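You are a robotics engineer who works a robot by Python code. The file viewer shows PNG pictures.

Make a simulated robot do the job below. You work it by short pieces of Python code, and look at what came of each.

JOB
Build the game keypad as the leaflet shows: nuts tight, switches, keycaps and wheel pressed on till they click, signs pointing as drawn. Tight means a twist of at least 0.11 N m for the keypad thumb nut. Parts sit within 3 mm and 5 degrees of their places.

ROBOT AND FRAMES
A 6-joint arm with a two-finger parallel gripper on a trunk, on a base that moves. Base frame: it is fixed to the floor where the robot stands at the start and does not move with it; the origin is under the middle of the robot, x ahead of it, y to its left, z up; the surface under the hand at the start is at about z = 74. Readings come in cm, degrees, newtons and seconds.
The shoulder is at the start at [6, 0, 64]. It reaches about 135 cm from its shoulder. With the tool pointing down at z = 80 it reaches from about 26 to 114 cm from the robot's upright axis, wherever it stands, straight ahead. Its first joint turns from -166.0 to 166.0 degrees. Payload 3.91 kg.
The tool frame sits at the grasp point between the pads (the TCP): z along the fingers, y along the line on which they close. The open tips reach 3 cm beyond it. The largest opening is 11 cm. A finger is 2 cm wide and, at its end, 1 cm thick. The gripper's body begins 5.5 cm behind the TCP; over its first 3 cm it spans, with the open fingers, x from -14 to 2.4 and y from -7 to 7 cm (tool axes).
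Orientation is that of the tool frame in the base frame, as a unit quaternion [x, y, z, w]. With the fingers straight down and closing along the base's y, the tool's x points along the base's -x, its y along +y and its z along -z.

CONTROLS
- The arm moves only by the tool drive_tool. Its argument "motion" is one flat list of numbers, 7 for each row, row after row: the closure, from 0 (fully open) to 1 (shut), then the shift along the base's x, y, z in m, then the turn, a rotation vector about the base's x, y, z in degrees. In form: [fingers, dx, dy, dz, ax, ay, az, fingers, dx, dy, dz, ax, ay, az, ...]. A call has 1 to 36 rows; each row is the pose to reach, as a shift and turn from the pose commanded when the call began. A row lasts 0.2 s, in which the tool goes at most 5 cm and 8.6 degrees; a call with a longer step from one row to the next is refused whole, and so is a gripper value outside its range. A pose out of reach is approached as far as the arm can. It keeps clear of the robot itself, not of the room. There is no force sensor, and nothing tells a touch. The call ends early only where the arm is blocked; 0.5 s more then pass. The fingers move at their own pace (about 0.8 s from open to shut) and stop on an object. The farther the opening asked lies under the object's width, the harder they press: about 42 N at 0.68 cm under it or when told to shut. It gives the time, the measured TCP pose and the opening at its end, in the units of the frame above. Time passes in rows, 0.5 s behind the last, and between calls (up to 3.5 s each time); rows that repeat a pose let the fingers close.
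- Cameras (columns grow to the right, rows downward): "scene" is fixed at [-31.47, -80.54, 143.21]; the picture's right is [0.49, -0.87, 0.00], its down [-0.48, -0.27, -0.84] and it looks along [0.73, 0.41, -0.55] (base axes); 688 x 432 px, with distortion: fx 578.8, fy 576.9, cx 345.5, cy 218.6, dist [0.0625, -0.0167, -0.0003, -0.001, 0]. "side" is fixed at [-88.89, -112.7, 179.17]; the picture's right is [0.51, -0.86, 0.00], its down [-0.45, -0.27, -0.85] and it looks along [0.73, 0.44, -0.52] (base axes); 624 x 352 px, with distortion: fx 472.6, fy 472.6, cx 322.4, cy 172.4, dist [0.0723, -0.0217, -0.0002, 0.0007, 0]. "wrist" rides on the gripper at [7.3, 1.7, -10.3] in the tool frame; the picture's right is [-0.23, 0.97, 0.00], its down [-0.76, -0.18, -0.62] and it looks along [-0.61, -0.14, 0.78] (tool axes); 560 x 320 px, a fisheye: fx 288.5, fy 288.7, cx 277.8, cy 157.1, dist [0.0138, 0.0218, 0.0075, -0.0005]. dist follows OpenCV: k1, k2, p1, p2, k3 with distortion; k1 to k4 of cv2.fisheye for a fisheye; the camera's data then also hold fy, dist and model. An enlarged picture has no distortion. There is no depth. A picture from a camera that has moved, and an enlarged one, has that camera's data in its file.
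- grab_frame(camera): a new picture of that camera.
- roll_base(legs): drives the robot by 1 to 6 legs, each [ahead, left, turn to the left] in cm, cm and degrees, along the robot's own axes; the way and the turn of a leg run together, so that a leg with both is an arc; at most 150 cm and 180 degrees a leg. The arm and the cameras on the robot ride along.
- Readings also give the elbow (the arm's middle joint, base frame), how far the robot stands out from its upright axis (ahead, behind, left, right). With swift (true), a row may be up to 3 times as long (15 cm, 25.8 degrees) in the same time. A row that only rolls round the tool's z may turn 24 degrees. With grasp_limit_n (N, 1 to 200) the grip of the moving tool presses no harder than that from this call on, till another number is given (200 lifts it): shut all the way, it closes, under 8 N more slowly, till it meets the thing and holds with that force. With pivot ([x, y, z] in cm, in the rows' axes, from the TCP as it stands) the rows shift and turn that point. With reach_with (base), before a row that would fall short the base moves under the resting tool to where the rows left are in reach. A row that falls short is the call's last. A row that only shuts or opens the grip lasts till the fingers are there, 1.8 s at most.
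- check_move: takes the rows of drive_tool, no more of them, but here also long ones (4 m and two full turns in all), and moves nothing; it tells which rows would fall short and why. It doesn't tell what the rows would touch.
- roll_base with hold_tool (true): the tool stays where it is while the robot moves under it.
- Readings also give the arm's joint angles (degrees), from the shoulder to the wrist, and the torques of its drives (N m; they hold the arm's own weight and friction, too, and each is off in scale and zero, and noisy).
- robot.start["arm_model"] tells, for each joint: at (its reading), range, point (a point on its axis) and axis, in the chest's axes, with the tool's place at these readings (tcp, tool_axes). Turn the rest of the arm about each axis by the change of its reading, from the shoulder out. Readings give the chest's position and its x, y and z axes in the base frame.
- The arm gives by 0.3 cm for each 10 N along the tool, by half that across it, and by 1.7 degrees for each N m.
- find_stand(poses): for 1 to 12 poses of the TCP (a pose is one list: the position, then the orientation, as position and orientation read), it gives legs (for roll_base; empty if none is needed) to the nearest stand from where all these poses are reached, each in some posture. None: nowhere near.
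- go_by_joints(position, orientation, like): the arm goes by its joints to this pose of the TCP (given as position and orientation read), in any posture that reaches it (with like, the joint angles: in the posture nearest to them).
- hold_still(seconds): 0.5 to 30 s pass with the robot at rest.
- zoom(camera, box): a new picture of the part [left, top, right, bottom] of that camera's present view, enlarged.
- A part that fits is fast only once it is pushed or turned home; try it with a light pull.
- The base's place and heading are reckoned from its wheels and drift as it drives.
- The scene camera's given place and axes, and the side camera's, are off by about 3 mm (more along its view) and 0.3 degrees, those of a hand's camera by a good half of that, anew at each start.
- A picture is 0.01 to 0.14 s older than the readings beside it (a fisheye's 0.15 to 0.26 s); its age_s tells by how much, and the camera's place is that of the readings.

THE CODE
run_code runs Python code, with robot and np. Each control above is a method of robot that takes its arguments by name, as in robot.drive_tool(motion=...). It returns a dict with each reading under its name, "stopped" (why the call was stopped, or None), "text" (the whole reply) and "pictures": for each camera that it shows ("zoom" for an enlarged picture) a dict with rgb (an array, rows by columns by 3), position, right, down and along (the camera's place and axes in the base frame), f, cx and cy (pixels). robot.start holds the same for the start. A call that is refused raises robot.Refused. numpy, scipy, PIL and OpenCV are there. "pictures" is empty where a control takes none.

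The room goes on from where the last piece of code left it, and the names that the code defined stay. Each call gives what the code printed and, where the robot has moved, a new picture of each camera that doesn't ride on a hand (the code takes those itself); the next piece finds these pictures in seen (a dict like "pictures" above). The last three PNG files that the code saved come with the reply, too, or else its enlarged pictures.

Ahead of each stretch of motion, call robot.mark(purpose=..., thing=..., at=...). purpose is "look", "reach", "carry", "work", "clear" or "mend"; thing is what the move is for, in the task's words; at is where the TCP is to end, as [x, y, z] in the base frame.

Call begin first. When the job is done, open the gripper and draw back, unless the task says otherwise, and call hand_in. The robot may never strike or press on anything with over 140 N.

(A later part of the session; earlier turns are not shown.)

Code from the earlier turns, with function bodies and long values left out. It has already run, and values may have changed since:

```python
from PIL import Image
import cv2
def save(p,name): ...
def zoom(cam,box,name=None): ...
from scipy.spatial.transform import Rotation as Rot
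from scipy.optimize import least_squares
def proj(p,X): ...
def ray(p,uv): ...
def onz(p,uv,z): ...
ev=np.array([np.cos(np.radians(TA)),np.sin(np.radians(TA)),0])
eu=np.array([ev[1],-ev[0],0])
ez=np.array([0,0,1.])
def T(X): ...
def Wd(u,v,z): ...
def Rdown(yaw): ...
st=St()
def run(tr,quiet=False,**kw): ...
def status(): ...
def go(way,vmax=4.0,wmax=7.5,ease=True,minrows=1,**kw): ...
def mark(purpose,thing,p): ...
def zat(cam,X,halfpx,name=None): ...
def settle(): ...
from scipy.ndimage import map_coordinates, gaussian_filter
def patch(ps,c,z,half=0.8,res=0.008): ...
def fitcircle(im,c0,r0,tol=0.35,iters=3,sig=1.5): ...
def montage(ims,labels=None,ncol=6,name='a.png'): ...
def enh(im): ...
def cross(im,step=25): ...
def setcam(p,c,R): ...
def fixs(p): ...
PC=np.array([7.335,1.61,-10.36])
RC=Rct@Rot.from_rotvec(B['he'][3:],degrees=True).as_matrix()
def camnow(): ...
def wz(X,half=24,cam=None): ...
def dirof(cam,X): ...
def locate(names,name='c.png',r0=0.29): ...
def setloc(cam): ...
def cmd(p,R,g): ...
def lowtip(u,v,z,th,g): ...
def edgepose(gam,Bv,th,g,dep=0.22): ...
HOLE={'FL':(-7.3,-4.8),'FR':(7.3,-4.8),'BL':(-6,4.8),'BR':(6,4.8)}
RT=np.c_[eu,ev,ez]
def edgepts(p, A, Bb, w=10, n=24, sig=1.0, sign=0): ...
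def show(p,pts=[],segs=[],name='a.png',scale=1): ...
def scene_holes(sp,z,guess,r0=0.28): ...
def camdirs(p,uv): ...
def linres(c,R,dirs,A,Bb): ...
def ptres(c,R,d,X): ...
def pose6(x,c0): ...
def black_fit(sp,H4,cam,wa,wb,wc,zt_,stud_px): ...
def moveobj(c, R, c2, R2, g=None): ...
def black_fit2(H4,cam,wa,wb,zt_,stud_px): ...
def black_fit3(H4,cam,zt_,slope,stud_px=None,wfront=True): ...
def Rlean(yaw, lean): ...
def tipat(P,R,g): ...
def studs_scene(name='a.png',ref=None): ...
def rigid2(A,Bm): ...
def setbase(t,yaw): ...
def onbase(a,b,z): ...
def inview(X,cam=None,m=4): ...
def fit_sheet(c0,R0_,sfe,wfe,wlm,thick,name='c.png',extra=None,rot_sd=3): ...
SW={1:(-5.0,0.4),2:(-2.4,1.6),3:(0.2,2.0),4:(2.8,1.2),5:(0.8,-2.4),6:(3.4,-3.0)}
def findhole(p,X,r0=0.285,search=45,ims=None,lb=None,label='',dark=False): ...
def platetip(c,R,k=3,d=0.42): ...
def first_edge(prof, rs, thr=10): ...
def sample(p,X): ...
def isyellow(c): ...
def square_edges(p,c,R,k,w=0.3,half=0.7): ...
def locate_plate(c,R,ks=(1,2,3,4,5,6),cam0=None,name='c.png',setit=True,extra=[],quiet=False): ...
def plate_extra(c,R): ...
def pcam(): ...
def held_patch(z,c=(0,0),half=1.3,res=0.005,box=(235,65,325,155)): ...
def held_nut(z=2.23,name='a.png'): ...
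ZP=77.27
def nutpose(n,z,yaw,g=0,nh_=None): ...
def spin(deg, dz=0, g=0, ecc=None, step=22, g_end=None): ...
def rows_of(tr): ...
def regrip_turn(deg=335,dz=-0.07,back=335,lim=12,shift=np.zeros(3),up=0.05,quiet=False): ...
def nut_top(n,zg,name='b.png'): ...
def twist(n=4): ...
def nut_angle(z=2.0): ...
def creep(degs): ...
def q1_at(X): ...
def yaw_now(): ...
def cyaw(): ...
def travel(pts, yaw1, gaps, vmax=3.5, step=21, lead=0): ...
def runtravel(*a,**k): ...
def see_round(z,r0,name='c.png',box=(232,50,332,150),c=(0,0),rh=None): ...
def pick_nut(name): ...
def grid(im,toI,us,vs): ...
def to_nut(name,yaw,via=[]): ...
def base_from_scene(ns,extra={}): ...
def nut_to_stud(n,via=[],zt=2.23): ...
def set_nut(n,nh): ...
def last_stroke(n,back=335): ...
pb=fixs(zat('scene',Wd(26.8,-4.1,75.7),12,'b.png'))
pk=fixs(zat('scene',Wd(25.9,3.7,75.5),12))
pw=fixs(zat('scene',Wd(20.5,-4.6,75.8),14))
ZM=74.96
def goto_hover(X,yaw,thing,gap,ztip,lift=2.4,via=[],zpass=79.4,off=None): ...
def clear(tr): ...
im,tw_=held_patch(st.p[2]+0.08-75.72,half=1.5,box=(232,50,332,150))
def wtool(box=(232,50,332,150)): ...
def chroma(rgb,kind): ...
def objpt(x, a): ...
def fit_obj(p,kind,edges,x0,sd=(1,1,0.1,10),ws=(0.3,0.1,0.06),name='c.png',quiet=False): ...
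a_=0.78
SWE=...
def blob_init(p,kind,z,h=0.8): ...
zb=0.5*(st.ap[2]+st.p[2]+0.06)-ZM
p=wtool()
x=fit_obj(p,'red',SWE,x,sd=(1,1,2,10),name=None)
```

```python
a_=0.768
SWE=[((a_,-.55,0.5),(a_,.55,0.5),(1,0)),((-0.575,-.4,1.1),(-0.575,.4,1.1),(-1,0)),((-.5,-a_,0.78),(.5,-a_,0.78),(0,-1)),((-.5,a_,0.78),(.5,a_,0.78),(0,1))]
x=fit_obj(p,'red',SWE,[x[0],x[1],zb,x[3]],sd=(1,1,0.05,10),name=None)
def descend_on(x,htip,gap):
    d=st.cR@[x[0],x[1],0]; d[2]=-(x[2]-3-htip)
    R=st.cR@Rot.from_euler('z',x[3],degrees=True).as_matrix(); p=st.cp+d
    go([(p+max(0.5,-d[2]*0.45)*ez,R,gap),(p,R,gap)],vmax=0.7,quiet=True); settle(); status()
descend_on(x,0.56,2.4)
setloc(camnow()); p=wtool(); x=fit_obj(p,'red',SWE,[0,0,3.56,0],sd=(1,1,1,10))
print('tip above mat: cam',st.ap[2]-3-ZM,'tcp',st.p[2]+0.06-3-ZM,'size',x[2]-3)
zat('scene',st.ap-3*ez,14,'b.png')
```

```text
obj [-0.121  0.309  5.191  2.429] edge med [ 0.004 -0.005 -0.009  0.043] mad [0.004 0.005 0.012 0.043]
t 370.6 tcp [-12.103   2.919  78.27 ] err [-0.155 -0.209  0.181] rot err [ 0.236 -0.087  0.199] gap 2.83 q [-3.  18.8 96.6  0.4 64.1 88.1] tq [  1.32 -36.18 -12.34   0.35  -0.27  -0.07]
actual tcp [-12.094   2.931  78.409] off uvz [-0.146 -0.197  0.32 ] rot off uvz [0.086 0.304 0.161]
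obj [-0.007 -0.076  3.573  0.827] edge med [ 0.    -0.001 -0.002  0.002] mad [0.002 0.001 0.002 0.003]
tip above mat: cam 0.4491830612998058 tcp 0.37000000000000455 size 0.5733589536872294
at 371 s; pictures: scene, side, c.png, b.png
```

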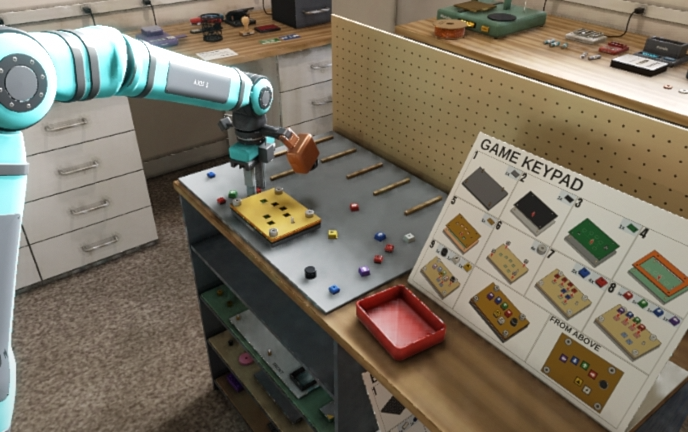

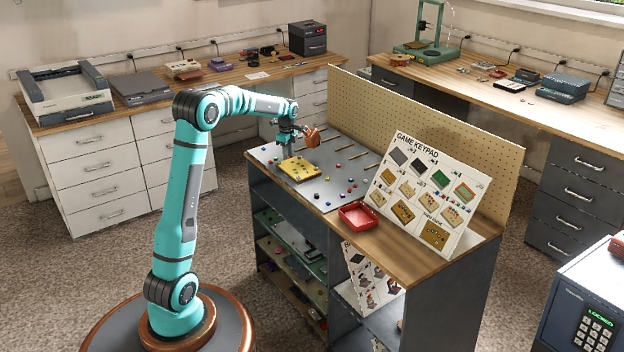

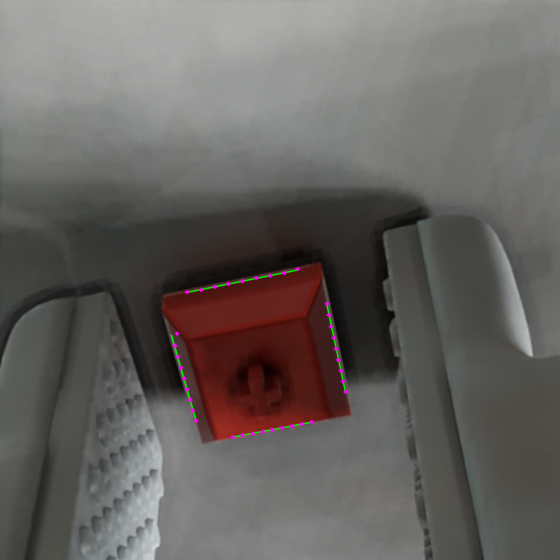

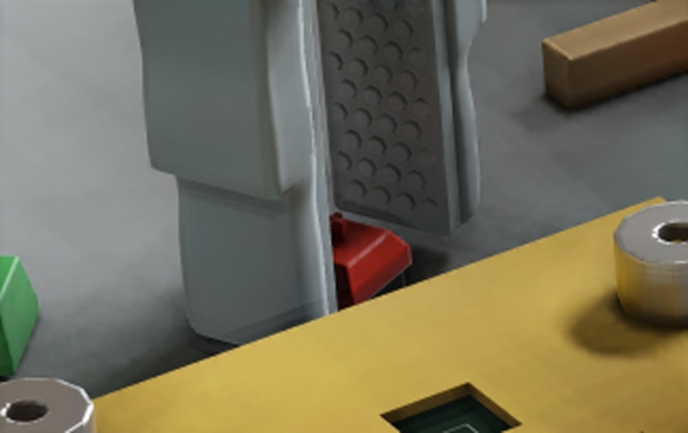

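```python
ps=fixs(zat('scene',st.ap-3*ez,14))
def tW(a): return st.ap+np.asarray(a,float)@st.aR.T
print('finger corner',proj(ps,tW([-1,1.485,3])),proj(ps,tW([-1,1.485+0.3,3])))
for zb in (3.35,3.45,3.55,3.65):
    xx=[-0.007+(3.573-zb)*0.55,-0.076+(3.573-zb)*0.12,zb,0.8]
    print(zb,proj(ps,tW(objpt(xx,[[-.78,.78,.78],[-.78,.78,.5]]))).ravel())
im=cv2.resize(ps['rgb'][190:310,340:500].astype(np.uint8),None,fx=6,fy=6,interpolation=cv2.INTER_CUBIC); Image.fromarray(cross(enh(im),60)).save('a.png')
```

```text
finger corner [446.428 238.218] [457.202 228.805]
3.35 [397.549 232.117 398.974 248.629]
3.45 [400.848 239.227 402.268 255.727]
3.55 [404.146 246.335 405.562 262.823]
3.65 [407.442 253.439 408.854 269.916]
at 371 s; pictures: a.png
```

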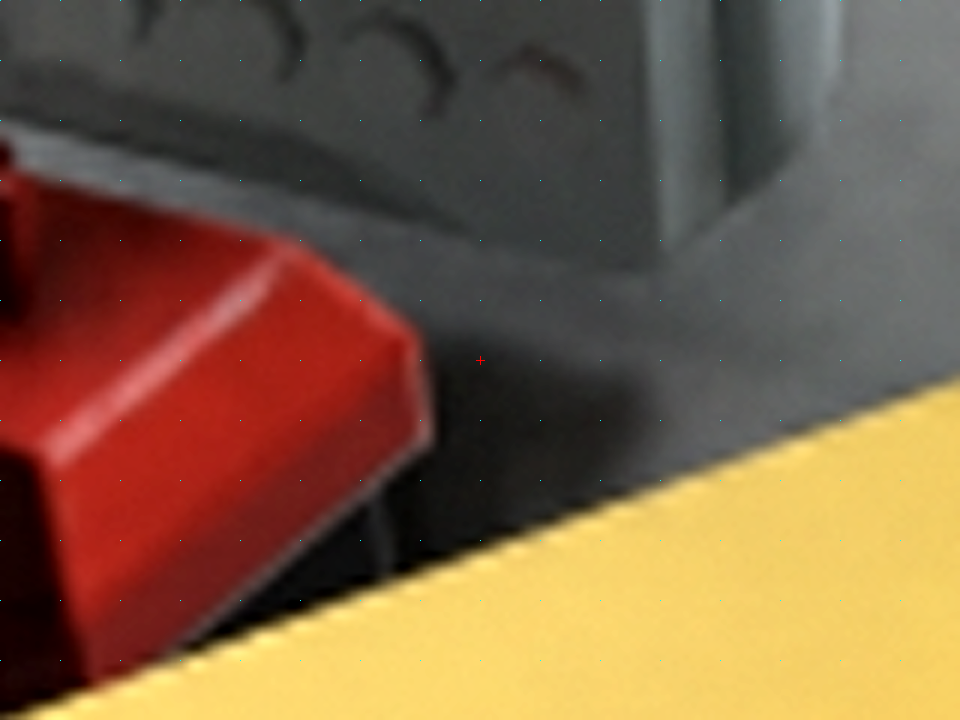

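```python
a_=0.772
SWE=[((a_,-.55,0.5),(a_,.55,0.5),(1,0)),((-0.578,-.4,1.1),(-0.578,.4,1.1),(-1,0)),((-.5,-a_,0.78),(.5,-a_,0.78),(0,-1)),((-.5,a_,0.78),(.5,a_,0.78),(0,1))]
run([(st.cp,st.cR,0)]*2,grasp_limit_n=30)
def carry_to(X,yaw,thing,ztip,lift=3.8,via=[],zpass=80.2,off=None):
    if off is not None: st.off=off
    mark('carry',thing,np.r_[X[:2],ztip+2])
    tipnow=st.cp+st.off-3*ez; dirn=(via[-1] if via else tipnow)-X; dirn[2]=0; L=np.linalg.norm(dirn); dirn/=L
    pts=[tipnow+lift*ez]+via+[np.r_[X[:2],zpass]+min(1.2,L/4)*dirn,np.r_[X[:2],ztip]]
    tr=travel(pts,yaw,[0]*len(pts),step=8.2)
    clear(tr); run(tr,quiet=True); settle(); status()
base_from_scene(['BL','BR','FR','FL'])
carry_to(onbase(*SW[1],0),-90+st.byaw,'red switch',78.35,off=0.02*eu-0.2*ev+0.33*ez)
save(st.wf,'a.png')
p=wtool(); x=fit_obj(p,'red',SWE[:2],[0,0,3.57,0],sd=(1,0.01,0.05,3))
zat('scene',onbase(*SW[1],77.8),16,'b.png')
```

```text
t 372.9 tcp [-11.953   2.82   78.47 ] err [-0.005 -0.309  0.381] rot err [-0.256  0.056  0.199] gap 1.45 q [-3.  18.8 96.6 -0.1 64.2 88.4] tq [  0.92 -35.78 -12.93   0.07  -0.26  -0.01]
base [0.345 0.198] 0.3086482414391081 [0.017 0.002 0.027 0.023] 4
clear of leaflet 24.4 pegboard 25.3
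t 375.4 tcp [-4.749  0.506 81.15 ] err [-0.072 -0.266  0.13 ] rot err [-0.051  0.363  0.113] gap 1.45 q [  1.4  13.6 100.9   0.2  65.4 110.8] tq [  0.89 -31.47 -12.47   0.3   -0.21  -0.09]
obj [-0.05  -0.     3.627  0.152] edge med [-0.002  0.002] mad [0.002 0.002]
at 375 s; pictures: scene, side, a.png, c.png, b.png
```

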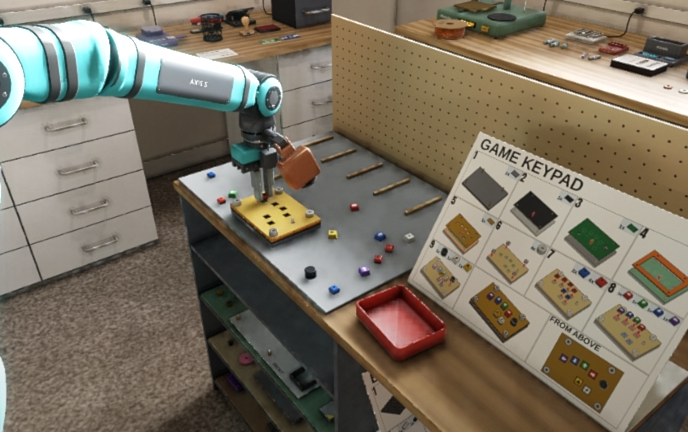

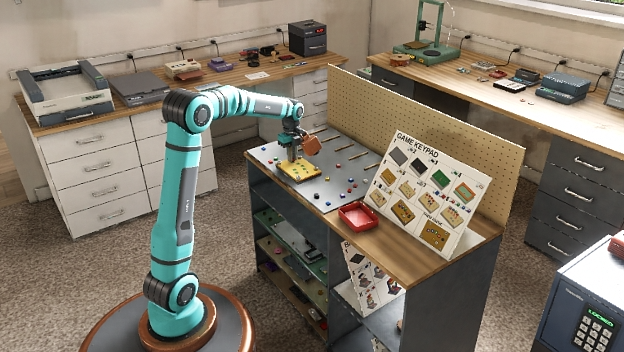

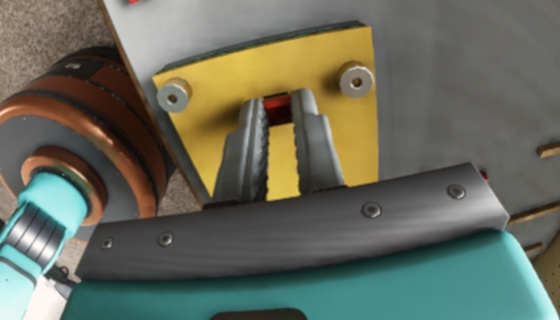

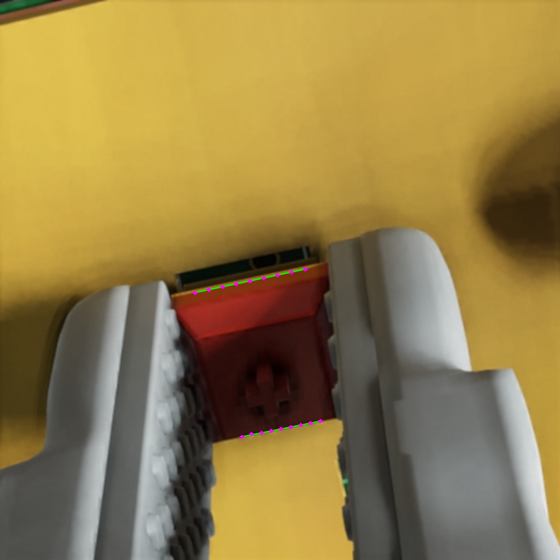

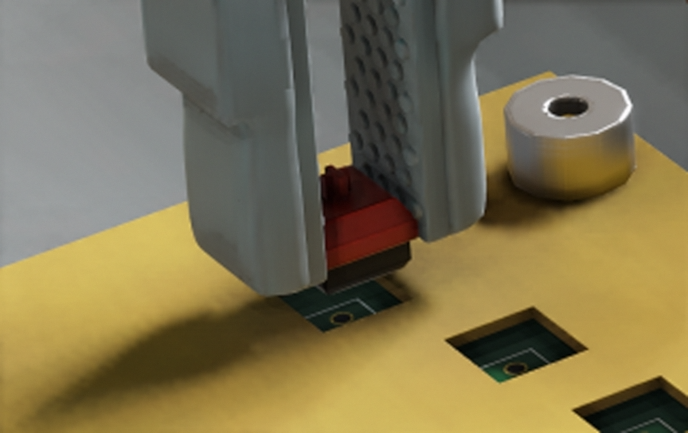

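```python
ZN=78.30
def nut_obs(cam,ims,lb):
    out=[]
    for n in HOLE:
        X=onbase(*HOLE[n],ZN)-0.02*ev
        if not inview(X,cam,12): continue
        uv=proj(setcam(st.wf,*cam),X)
        if uv[1]>215-(uv[0]-100)*0.145-8: continue
        p=wz(X,32,cam); im,toW,toI=patch(p,X,ZN,half=1.4,res=0.008)
        f=gaussian_filter(im.astype(float),(1.5,1.5,0)); gy=np.gradient(f,axis=0); gx=np.gradient(f,axis=1); an=np.linspace(0,2*np.pi,60,endpoint=False); ca,sa=np.cos(an),np.sin(an)
        def sc(cx,cy,r):
            x=np.round(cx+r*ca).astype(int); y=np.round(cy+r*sa).astype(int); return np.sqrt(np.linalg.norm(gx[y,x]*ca[:,None]+gy[y,x]*sa[:,None],axis=1)).mean()
        b=max((sc(cx,cy,35)+sc(cx,cy,110),cx,cy) for cx in range(125,226,2) for cy in range(125,226,2))
        c,r,e=fitcircle(im,b[1:],35,tol=0.15,iters=2); c2,r2,e2=fitcircle(im,b[1:],110,tol=0.06,iters=2)
        ok=abs(r*.008-0.28)<0.025 and e<1.2 and np.linalg.norm(c-c2)<6
        if ok: out.append((X,dirof(cam,np.r_[toW(*c),ZN])))
        im=im.copy(); cv2.circle(im,(int(c[0]*16),int(c[1]*16)),int(abs(r)*16),(255,0,0),1,cv2.LINE_AA,4); ims.append(cv2.resize(im,(200,200))); lb.append(f'{n} {ok}')
    return out
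def locate_stack(ks,name='b.png'):
    camr=camnow(); ims=[];lb=[]; ex=nut_obs(camr,ims,lb); cam=camr
    if ex:
        def f(x):
            R=Rot.from_rotvec(x[3:],degrees=True).as_matrix()@camr[1]; return np.concatenate([x[:3]/0.15,x[3:]/0.13]+[ptres(camr[0]+x[:3],R,d,X)/0.015 for X,d in ex])
        x=least_squares(f,np.zeros(6)).x; cam=(camr[0]+x[:3],Rot.from_rotvec(x[3:],degrees=True).as_matrix()@camr[1])
    c,R=onbase(0,0,ZP),st.bR; pics={k:wz(onbase(*SW[k],ZP),34,cam) for k in ks if inview(onbase(*SW[k],ZP),cam,6)}
    for w in ((0.12,0.1) if len(ex)>=1 else (0.35,0.12)):
        E=[]
        for k,p in pics.items(): E+=[(a,tg,dirof(cam,Y),key) for a,tg,Y,key in square_edges(setcam(p,*cam),c,R,k,w)]
        def un(x): return camr[0]+x[:3],Rot.from_rotvec(x[3:],degrees=True).as_matrix()@camr[1]
        def f(x):
            cc,cR=un(x); return np.concatenate([x[:3]/[0.15,0.15,0.07],x[3:]/0.13]+[linres(cc,cR,d[None],c+R@a,c+R@(a+tg))/0.015 for a,tg,d,_ in E]+[ptres(cc,cR,d,X)/0.02 for X,d in ex])
        s=least_squares(f,np.zeros(6),loss='soft_l1',f_scale=1.5); cam=un(s.x)
    print('nuts',len(ex),np.linalg.norm(s.fun[6+len(E):].reshape(-1,3),axis=1)*0.02,'edges',[(e[3],float(round(r*0.015,3))) for e,r in zip(E,s.fun[6:6+len(E)])],'corr',s.x)
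    for k,p in pics.items():
        X=onbase(*SW[k],ZP); im,toW,toI=patch(setcam(p,*cam),X,ZP,half=1.0,res=0.01)
        Q=toI(np.array([onbase(SW[k][0]+a*.7,SW[k][1]+b*.7,0) for a,b in((-1,-1),(1,-1),(1,1),(-1,1))])); im=im.copy(); cv2.polylines(im,[np.round(Q*16).astype(np.int32)],True,(0,255,255),1,cv2.LINE_AA,4); ims.append(im); lb.append(str(k))
    if name and ims: montage(ims,lb,min(6,len(ims)),name)
    setloc(cam); return cam
locate_stack([1])
im,tw_=held_patch(3.57-0.78,half=1.3,res=0.004,box=(248,80,308,140)); Image.fromarray(cross(im,50)).save('a.png')
```

```text
nuts 2 [0.01 0.05] edges [((1, 0, -1), 0.054)] corr [-0.015  0.011  0.055 -0.029  0.058  0.047]
actual tcp [-4.811  0.733 81.245] off uvz [-0.134 -0.039  0.225] rot off uvz [-0.171 -0.273  0.228]
at 375 s; pictures: b.png, a.png
```

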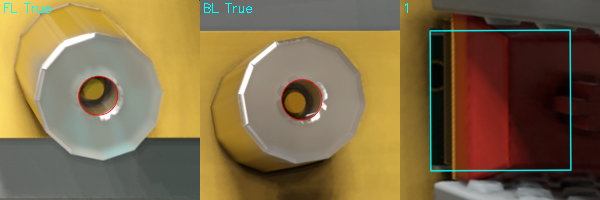

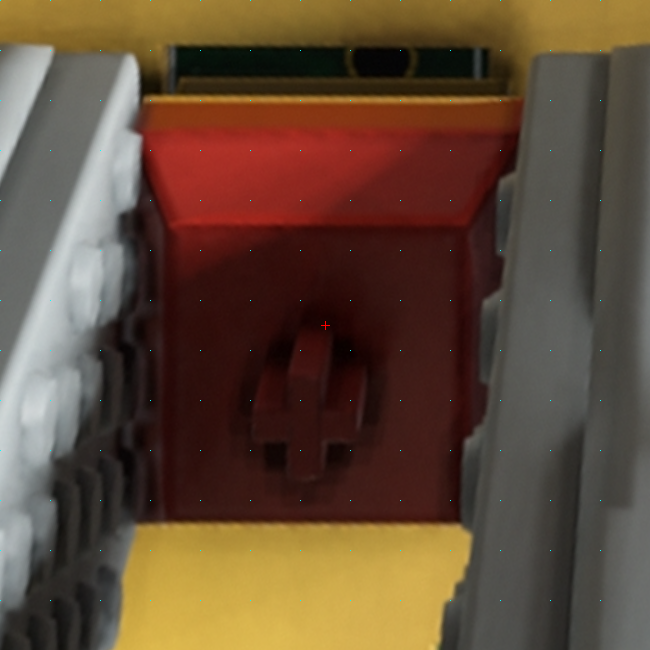

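```python
def sw_err(k,xs):
    Pb=st.ap+st.aR@[xs[0],xs[1],xs[2]]; e=T(Pb)-T(onbase(*SW[k],ZP))
    yawe=Rot.from_matrix(st.aR@Rdown(90*np.sign(cyaw())+st.byaw).T).as_rotvec(degrees=True)
    print('switch bottom vs hole',e,'rot',RT.T@yawe); return e,yawe
xs=[0,0,3.57]
e,ye=sw_err(1,xs)
R=Rot.from_rotvec(-0.5*ye,degrees=True).as_matrix()@st.cR
p=st.cp-(e[0]*eu+e[1]*ev)*0.9-(R-st.cR)@xs
run([(p-0.1*ez,R,0),(p-(e[2]-0.12)*ez,R,0)],quiet=True); settle(); status()
locate_stack([1]); e,ye=sw_err(1,xs)
im,tw_=held_patch(3.57-0.78,half=1.3,res=0.004,box=(248,80,308,140)); Image.fromarray(cross(im,50)).save('a.png')
zat('scene',onbase(*SW[1],77.6),12,'c.png')
```

```text
switch bottom vs hole [-0.15   0.155  0.405] rot [-0.111 -0.054  0.227]
t 376.6 tcp [-4.595  0.321 81.02 ] err [-0.055 -0.308  0.285] rot err [-0.213 -0.37   0.225] gap 1.45 q [  1.5  13.2 101.8   0.   64.5 110.8] tq [  1.21 -31.79 -13.46   0.12  -0.12  -0.01]
nuts 2 [0.006 0.035] edges [((1, 0, -1), 0.018)] corr [-0.036  0.105  0.036  0.003  0.057  0.061]
actual tcp [-4.616  0.43  81.068] off uvz [-0.075 -0.199  0.333] rot off uvz [ 0.367 -0.129  0.382]
switch bottom vs hole [ 0.034 -0.112  0.228] rot [0.483 0.118 0.269]
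at 377 s; pictures: scene, side, b.png, a.png, c.png
```

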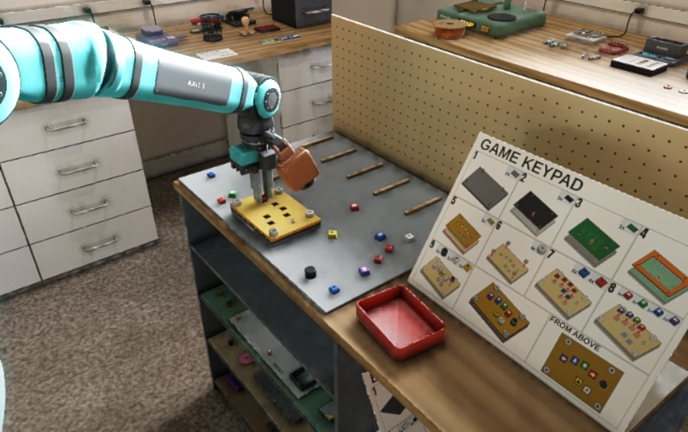

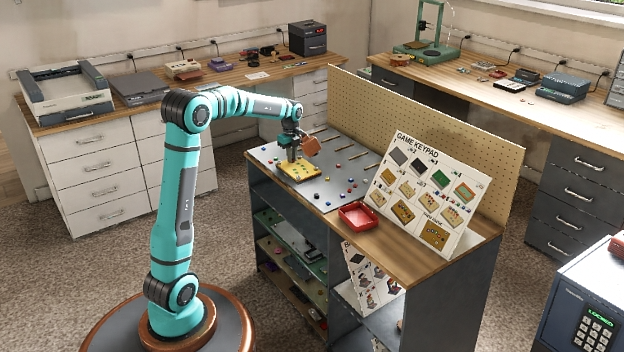

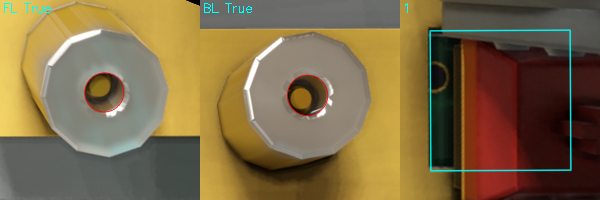

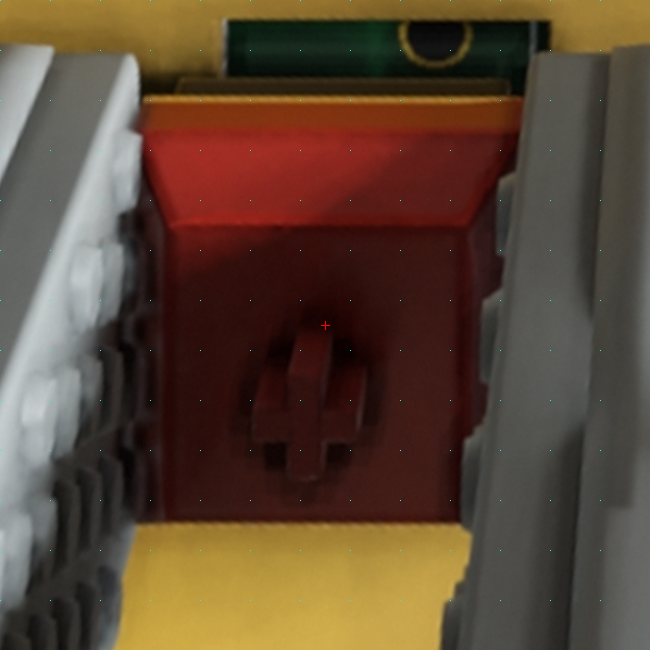

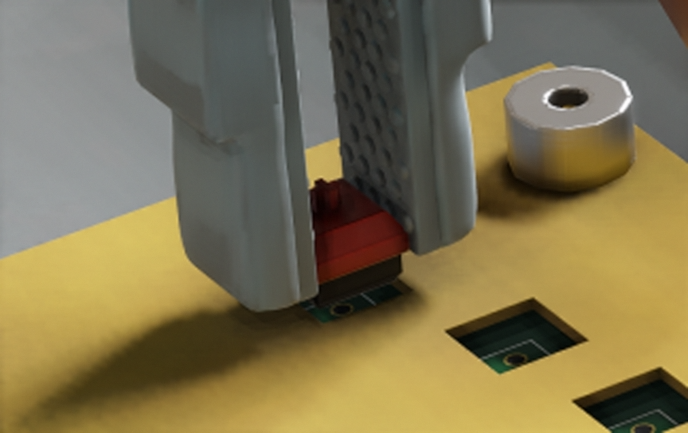

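```python
def ease_in(e,depth,n1=3,n2=3,gain=1.0):
    p0=st.cp.copy(); d=-(e[0]*eu+e[1]*ev)*gain; h1=max(0,e[2]-0.06); tr=[]
    for s in np.arange(1,n1+1)/n1: tr.append((p0+d*s-h1*s*ez,st.cR,st.cg))
    for s in np.arange(1,n2+1)/n2: tr.append((p0+d-(h1+(e[2]+depth-h1)*s)*ez,st.cR,st.cg))
    run(tr,quiet=True); settle(); status()
ease_in(e,0.25)
locate_stack([1]); e,ye=sw_err(1,xs)
im,tw_=held_patch(3.57-0.78,half=1.3,res=0.004,box=(248,80,308,140)); Image.fromarray(cross(im,50)).save('a.png')
zat('scene',onbase(*SW[1],77.6),12,'c.png')
```

```text
t 378.5 tcp [-4.661  0.554 80.51 ] err [-0.086 -0.187  0.253] rot err [-0.023 -0.243  0.321] gap 1.45 q [  1.6  13.4 101.8   0.2  64.1 110.6] tq [  2.82 -31.65 -12.53  -0.44  -0.2   -0.1 ]
nuts 2 [0.008 0.032] edges [((1, 0, -1), 0.019)] corr [ 0.026 -0.031  0.074 -0.027  0.052  0.068]
actual tcp [-4.62   0.598 80.686] off uvz [-0.045 -0.143  0.429] rot off uvz [ 0.185 -0.008  0.355]
switch bottom vs hole [ 0.022  0.045 -0.154] rot [0.3   0.238 0.242]
at 379 s; pictures: scene, side, b.png, a.png, c.png
```

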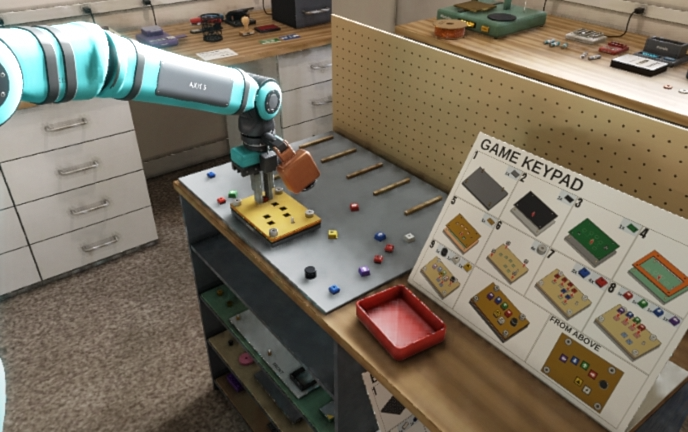

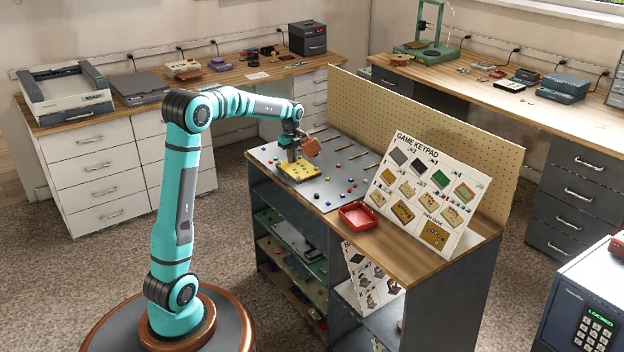

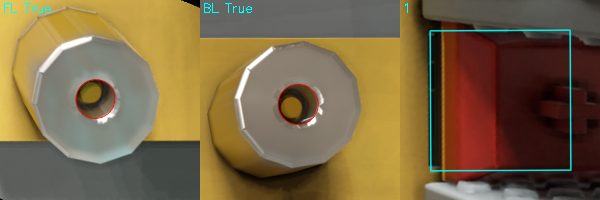

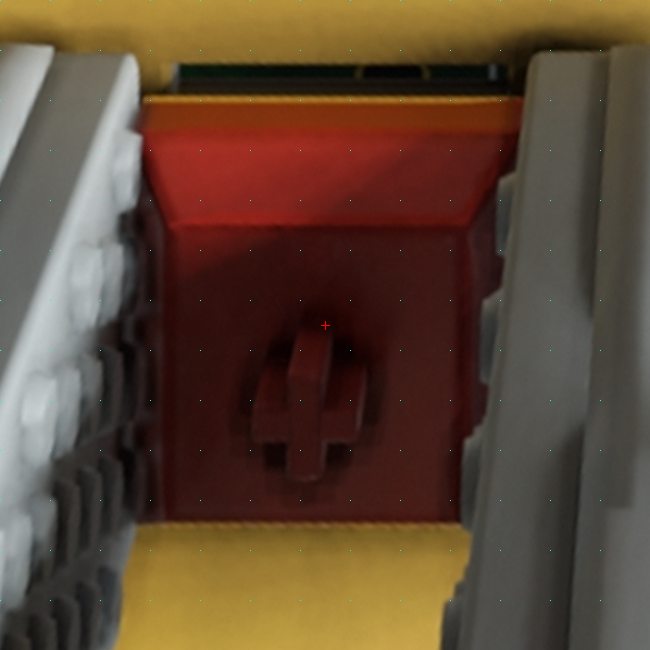

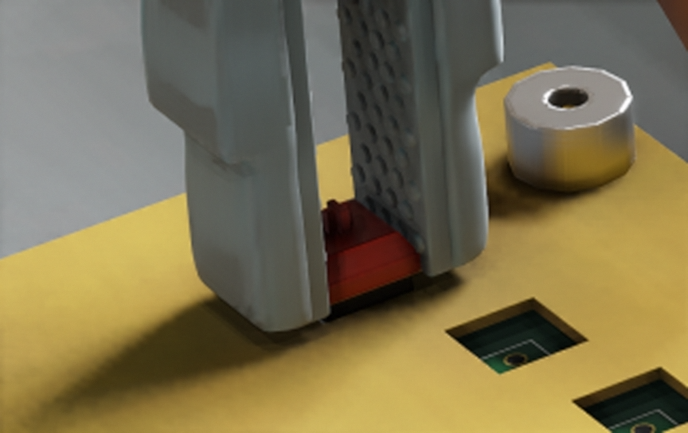

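```python
mark('work','red switch',st.cp-0.4*ez)
p0=st.cp-0.03*eu; zfree=st.cp[2]
run([(p0-z*ez,st.cR,0) for z in (0.2,0.45,0.7,0.9)]); settle(); status()
locate_stack([]); e,ye=sw_err(1,xs)
im,tw_=held_patch(3.57-0.78,half=1.3,res=0.004,box=(248,80,308,140)); Image.fromarray(cross(im,50)).save('a.png')
zat('scene',onbase(*SW[1],77.6),12,'c.png')
```

```text
t 379.7 tcp [-4.721  0.517 80.36 ] err [-0.116 -0.223  1.003] rot err [-0.054  0.011  0.226] gap 1.45 q [  1.5  13.8 101.7   0.1  64.2 110.8] tq [  2.78 -21.5   -8.41  -0.4   -1.46  -0.02]
t 380.2 tcp [-4.716  0.53  80.36 ] err [-0.111 -0.21   1.003] rot err [-0.118  0.107  0.226] gap 1.44 q [  1.5  13.9 101.7   0.1  64.3 110.8] tq [  2.98 -20.45  -7.95  -0.44  -1.67  -0.06]
nuts 2 [0.014 0.011] edges [] corr [ 0.    -0.055  0.059 -0.006  0.042  0.072]
actual tcp [-4.667  0.608 80.398] off uvz [-0.062 -0.133  1.041] rot off uvz [-0.085 -0.245  0.301]
switch bottom vs hole [-0.01   0.038 -0.442] rot [0.03  0.001 0.188]
at 380 s; pictures: scene, side, b.png, a.png, c.png
```

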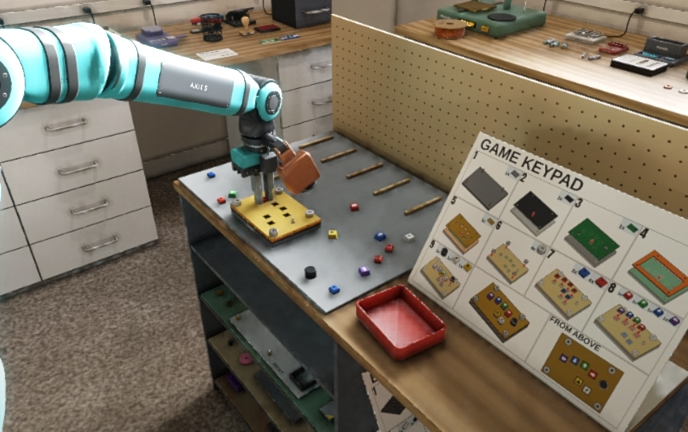

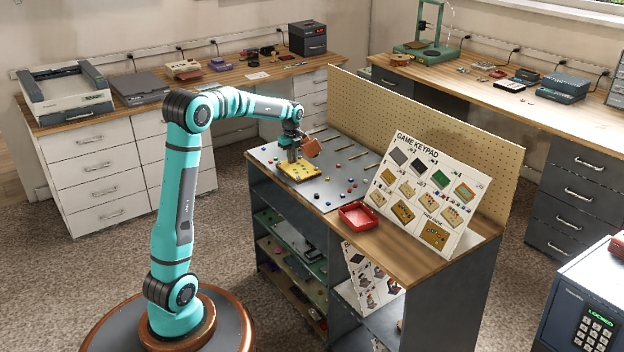

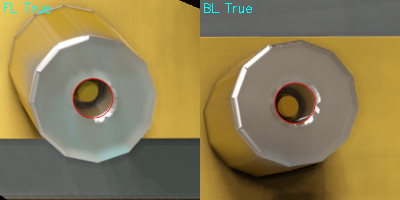

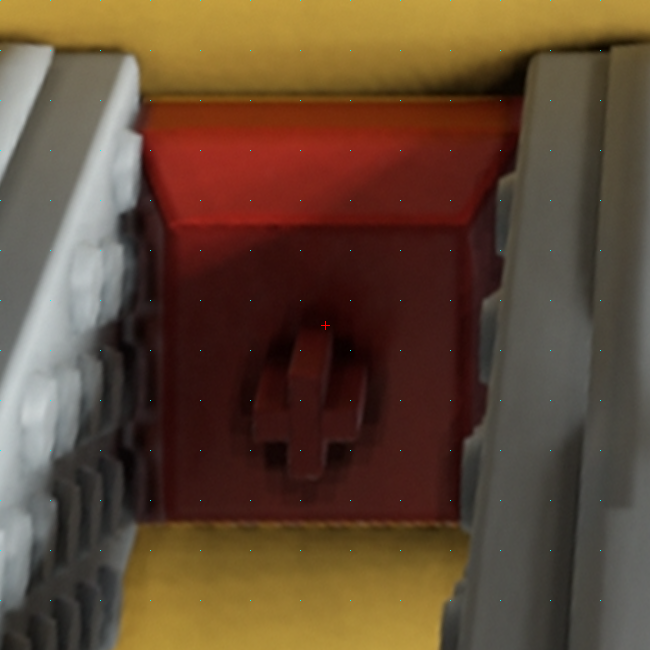

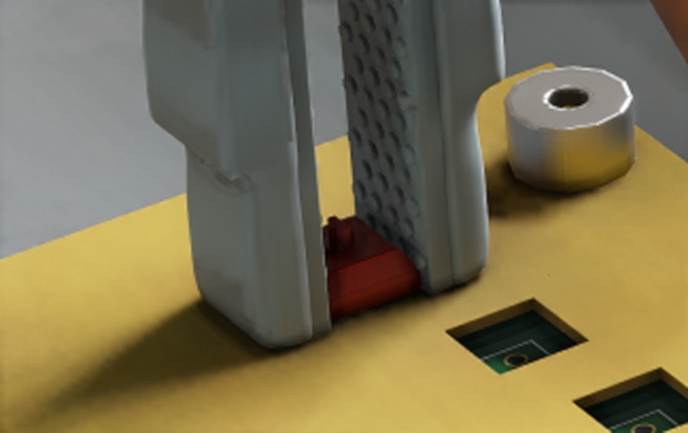

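```python
def pull(load,up=0.35,lim=3):
    p0=st.cp.copy()
    run([(p0+load*0.5*ez,st.cR,0),(p0+load*ez,st.cR,0)],quiet=True)
    run([(st.cp,st.cR,0)]+[(st.cp+up*s*ez,st.cR,0) for s in (0.33,0.66,1)],grasp_limit_n=lim,quiet=True); settle(); status()
pull(0.68)
locate_stack([]); e,ye=sw_err(1,xs)
im,tw_=held_patch(3.57-0.78,half=1.3,res=0.004,box=(248,80,308,140)); Image.fromarray(cross(im,50)).save('a.png')
zat('scene',onbase(*SW[1],77.6),12,'c.png')
```

```text
t 382.7 tcp [-4.702  0.395 80.47 ] err [-0.098 -0.346  0.083] rot err [-0.341 -0.179  0.225] gap 1.52 q [  1.4  13.5 101.7  -0.1  64.3 111. ] tq [  1.3  -32.   -13.39   0.08  -0.14   0.02]
nuts 2 [0.013 0.012] edges [] corr [-0.002  0.043  0.039  0.015  0.04   0.069]
actual tcp [-4.684  0.598 80.664] off uvz [-0.079 -0.143  0.276] rot off uvz [ 0.129 -0.334  0.3  ]
switch bottom vs hole [-0.021  0.042 -0.176] rot [ 0.245 -0.088  0.187]
at 383 s; pictures: scene, side, b.png, a.png, c.png
```

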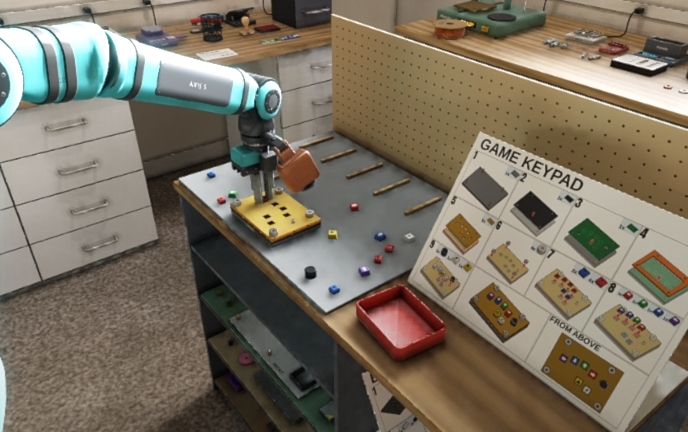

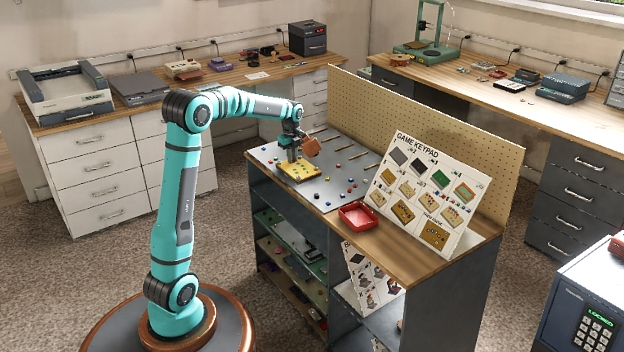

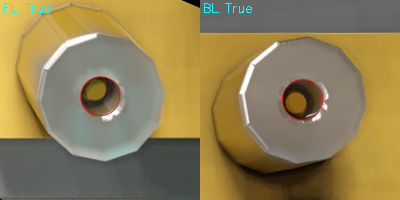

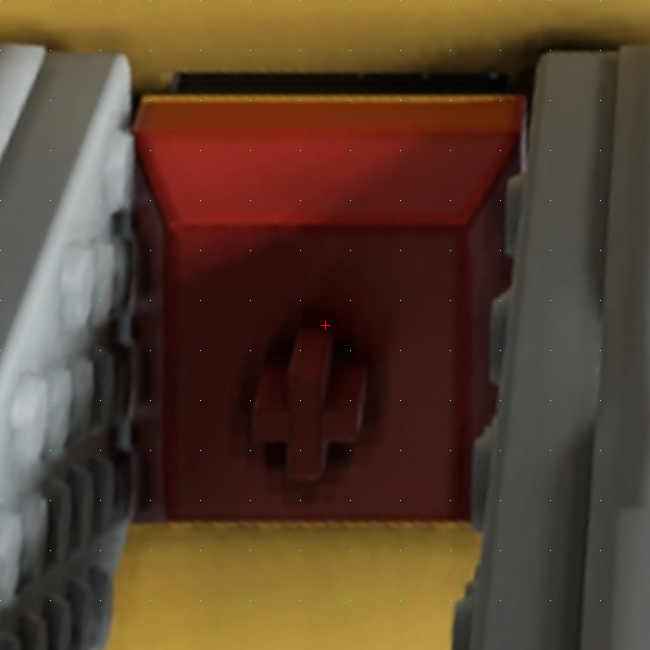

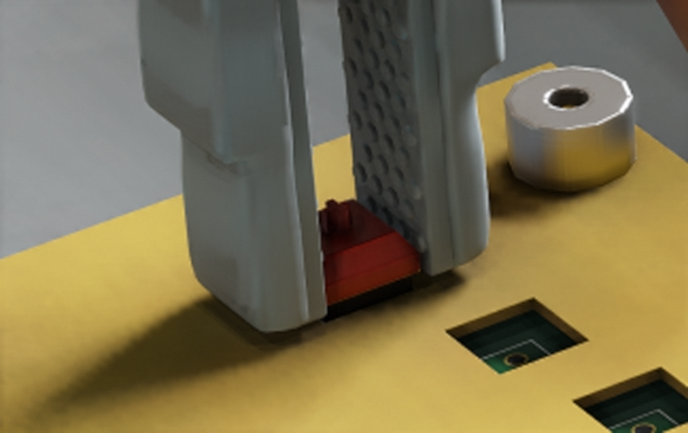

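```python
mark('mend','red switch',st.cp)
p0=st.cp.copy()
run([(p0,st.cR,0),(p0+0.25*ez,st.cR,0),(p0+0.5*ez,st.cR,0)],grasp_limit_n=200,quiet=True); settle(); status()
locate_stack([1]); e,ye=sw_err(1,xs)
ease_in(e+[0,-0.02,0],0.3)
locate_stack([]); e,ye=sw_err(1,xs)
A1=zat('scene',onbase(*SW[1],77.6),8)
p0=st.cp.copy(); run([(p0-z*ez,st.cR,0) for z in (0.2,0.45,0.7)],quiet=True); settle(); status(); locate_stack([]); e,ye=sw_err(1,xs)
A2=zat('scene',onbase(*SW[1],77.6),8)
p0=st.cp.copy(); run([(p0-z*ez,st.cR,0) for z in (0.25,0.5,0.7)],quiet=True); settle(); status(); locate_stack([]); e,ye=sw_err(1,xs)
A3=zat('scene',onbase(*SW[1],77.6),8)
montage([a['rgb'][100:400,200:560] for a in (A1,A2,A3)],None,3,'a.png')
im,tw_=held_patch(3.57-0.78,half=1.3,res=0.004,box=(248,80,308,140)); Image.fromarray(cross(im,50)).save('c.png')
```

```text
t 384.1 tcp [-4.682  0.577 81.07 ] err [-0.077 -0.163  0.183] rot err [-0.309 -0.02   0.225] gap 1.42 q [  1.4  13.4 101.3  -0.1  64.9 111. ] tq [  0.8  -31.57 -12.57   0.17  -0.17  -0.04]
nuts 2 [0.004 0.036] edges [((1, 0, -1), 0.016)] corr [ 0.017  0.015  0.023 -0.005  0.046  0.082]
actual tcp [-4.676  0.61  81.221] off uvz [-0.072 -0.13   0.334] rot off uvz [ 0.208 -0.381  0.297]
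switch bottom vs hole [-0.011  0.059  0.381] rot [ 0.324 -0.135  0.184]
t 386.2 tcp [-4.708  0.382 80.43 ] err [-0.113 -0.32   0.224] rot err [-0.309 -0.02   0.225] gap 1.42 q [  1.4  13.5 101.8  -0.1  64.2 111. ] tq [  1.32 -31.96 -13.04   0.13  -0.15  -0.06]
nuts 2 [0.015 0.012] edges [] corr [ 0.025 -0.05   0.103 -0.011  0.044  0.072]
actual tcp [-4.689  0.559 80.526] off uvz [-0.095 -0.143  0.32 ] rot off uvz [ 0.178 -0.26   0.363]
switch bottom vs hole [-0.031  0.006 -0.314] rot [ 0.294 -0.014  0.25 ]
t 387.6 tcp [-4.64   0.454 80.3  ] err [-0.046 -0.248  0.794] rot err [-0.308 -0.02   0.066] gap 1.42 q [  1.4  13.7 101.9   0.   64.1 111. ] tq [  1.16 -24.11  -8.24   0.2    0.17   0.08]
nuts 2 [0.008 0.011] edges [] corr [ 0.071  0.074 -0.03   0.033  0.005  0.064]
actual tcp [-4.691  0.571 80.427] off uvz [-0.096 -0.131  0.921] rot off uvz [ 0.094 -0.186  0.307]
switch bottom vs hole [-0.037  0.012 -0.413] rot [0.21  0.06  0.193]
t 388.9 tcp [-4.64   0.454 80.3  ] err [-0.046 -0.248  1.494] rot err [-0.118  0.107  0.226] gap 1.42 q [  1.4  13.8 101.7   0.   64.2 110.9] tq [  0.1  -14.89  -2.55   0.39  -0.14   0.02]
nuts 2 [0.007 0.009] edges [] corr [ 0.074  0.066 -0.033  0.03  -0.001  0.051]
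actual tcp [-4.69   0.575 80.414] off uvz [-0.096 -0.127  1.608] rot off uvz [ 0.038 -0.178  0.302]
switch bottom vs hole [-0.037  0.013 -0.426] rot [0.153 0.068 0.189]
at 389 s; pictures: scene, side, b.png, a.png, c.png
```

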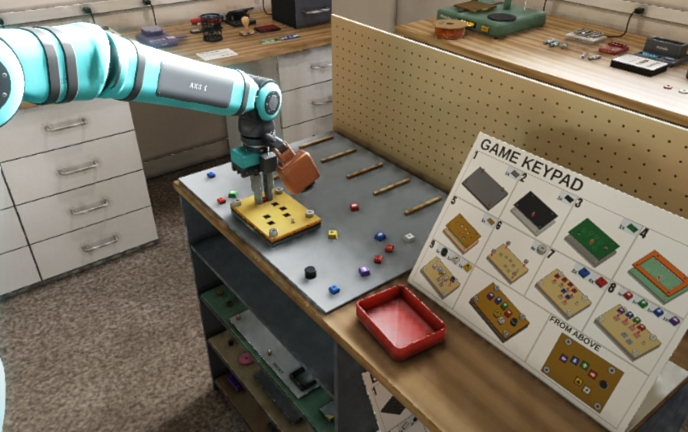

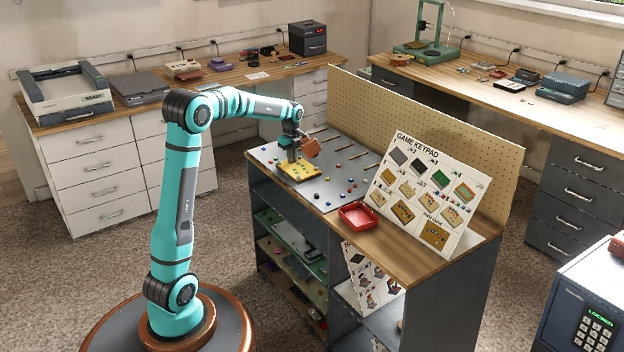

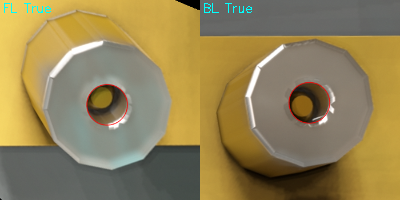

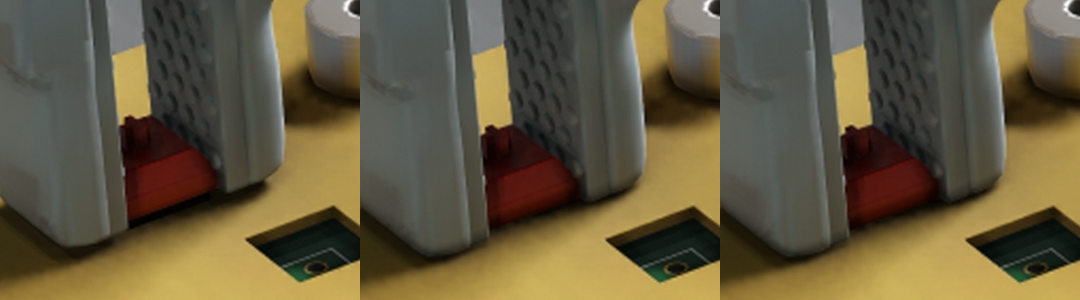

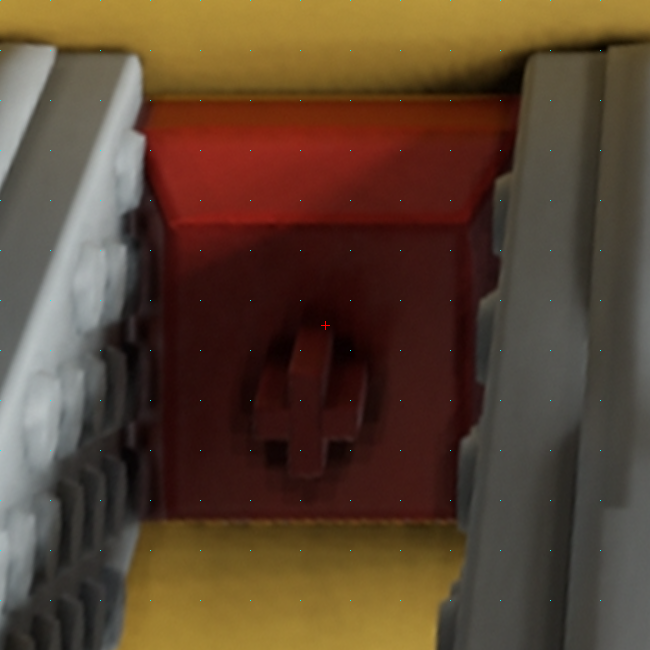

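```python
pull(1.27)
locate_stack([]); e,ye=sw_err(1,xs)
im,tw_=held_patch(3.57-0.78,half=1.3,res=0.004,box=(248,80,308,140)); Image.fromarray(cross(im,50)).save('a.png')
zat('scene',onbase(*SW[1],77.6),12,'c.png')
```

```text
t 391.0 tcp [-4.596  0.451 80.52 ] err [-0.001 -0.251  0.094] rot err [-0.182 -0.211  0.225] gap 1.51 q [  1.5  13.4 101.8   0.   64.3 110.9] tq [  2.12 -31.41 -13.09  -0.2    0.15  -0.01]
nuts 2 [0.01 0.01] edges [] corr [0.001 0.029 0.003 0.018 0.025 0.062]
actual tcp [-4.656  0.543 80.677] off uvz [-0.062 -0.159  0.251] rot off uvz [ 0.102 -0.166  0.287]
switch bottom vs hole [-0.003 -0.015 -0.163] rot [0.218 0.08  0.173]
at 391 s; pictures: scene, side, b.png, a.png, c.png
```

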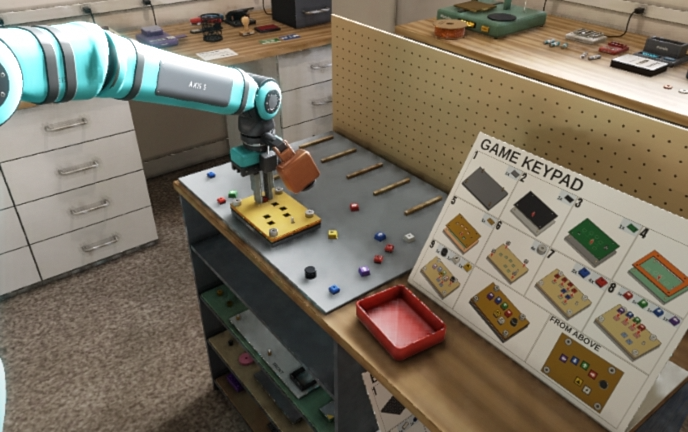

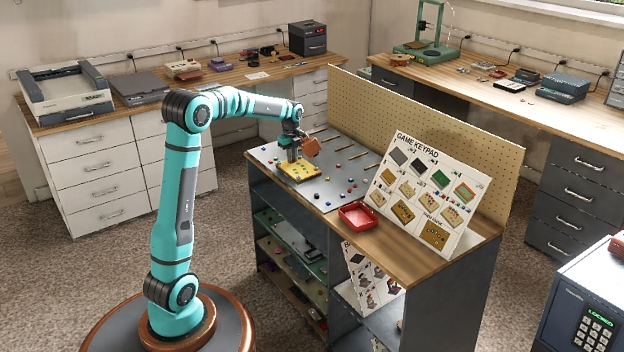

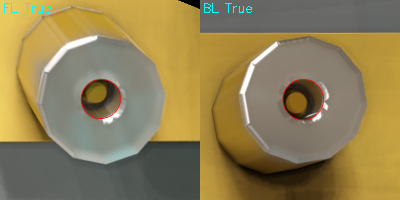

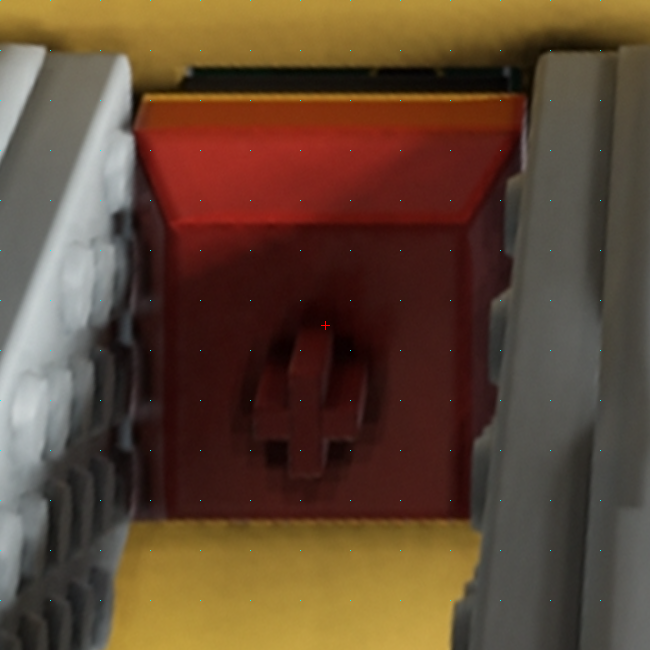

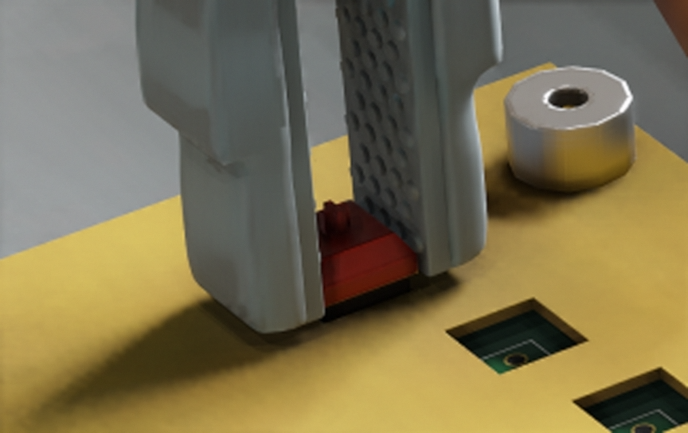

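```python
ps=fixs(A3); print(ps['f'],ps['rgb'].shape)
def ov(ps,segs,box,scale=4):
    im=cv2.resize(enh(np.asarray(ps['rgb'])[box[1]:box[3],box[0]:box[2]]**0.7),None,fx=scale,fy=scale,interpolation=cv2.INTER_CUBIC)
    for A,Bb,col in segs:
        uv=(proj(ps,np.array([A,Bb]))-box[:2]+0.5)*scale-0.5; cv2.line(im,tuple(np.round(uv[0]*16).astype(int)),tuple(np.round(uv[1]*16).astype(int)),col,1,cv2.LINE_AA,4)
    return im
def sq(k,h,z): 
    Q=[onbase(SW[k][0]+a*h,SW[k][1]+b*h,z) for a,b in((-1,-1),(1,-1),(1,1),(-1,1))]; return [(Q[i],Q[(i+1)%4]) for i in range(4)]
segs=[(a,b,(0,255,255)) for a,b in sq(2,0.7,ZP)]+[(a,b,(0,255,0)) for a,b in sq(1,0.78,ZP)[1:2]]
Image.fromarray(ov(ps,segs,np.array([290,200,580,400]))).save('a.png')
```

```text
9155.1 (433, 688, 3)
at 391 s; pictures: a.png
```

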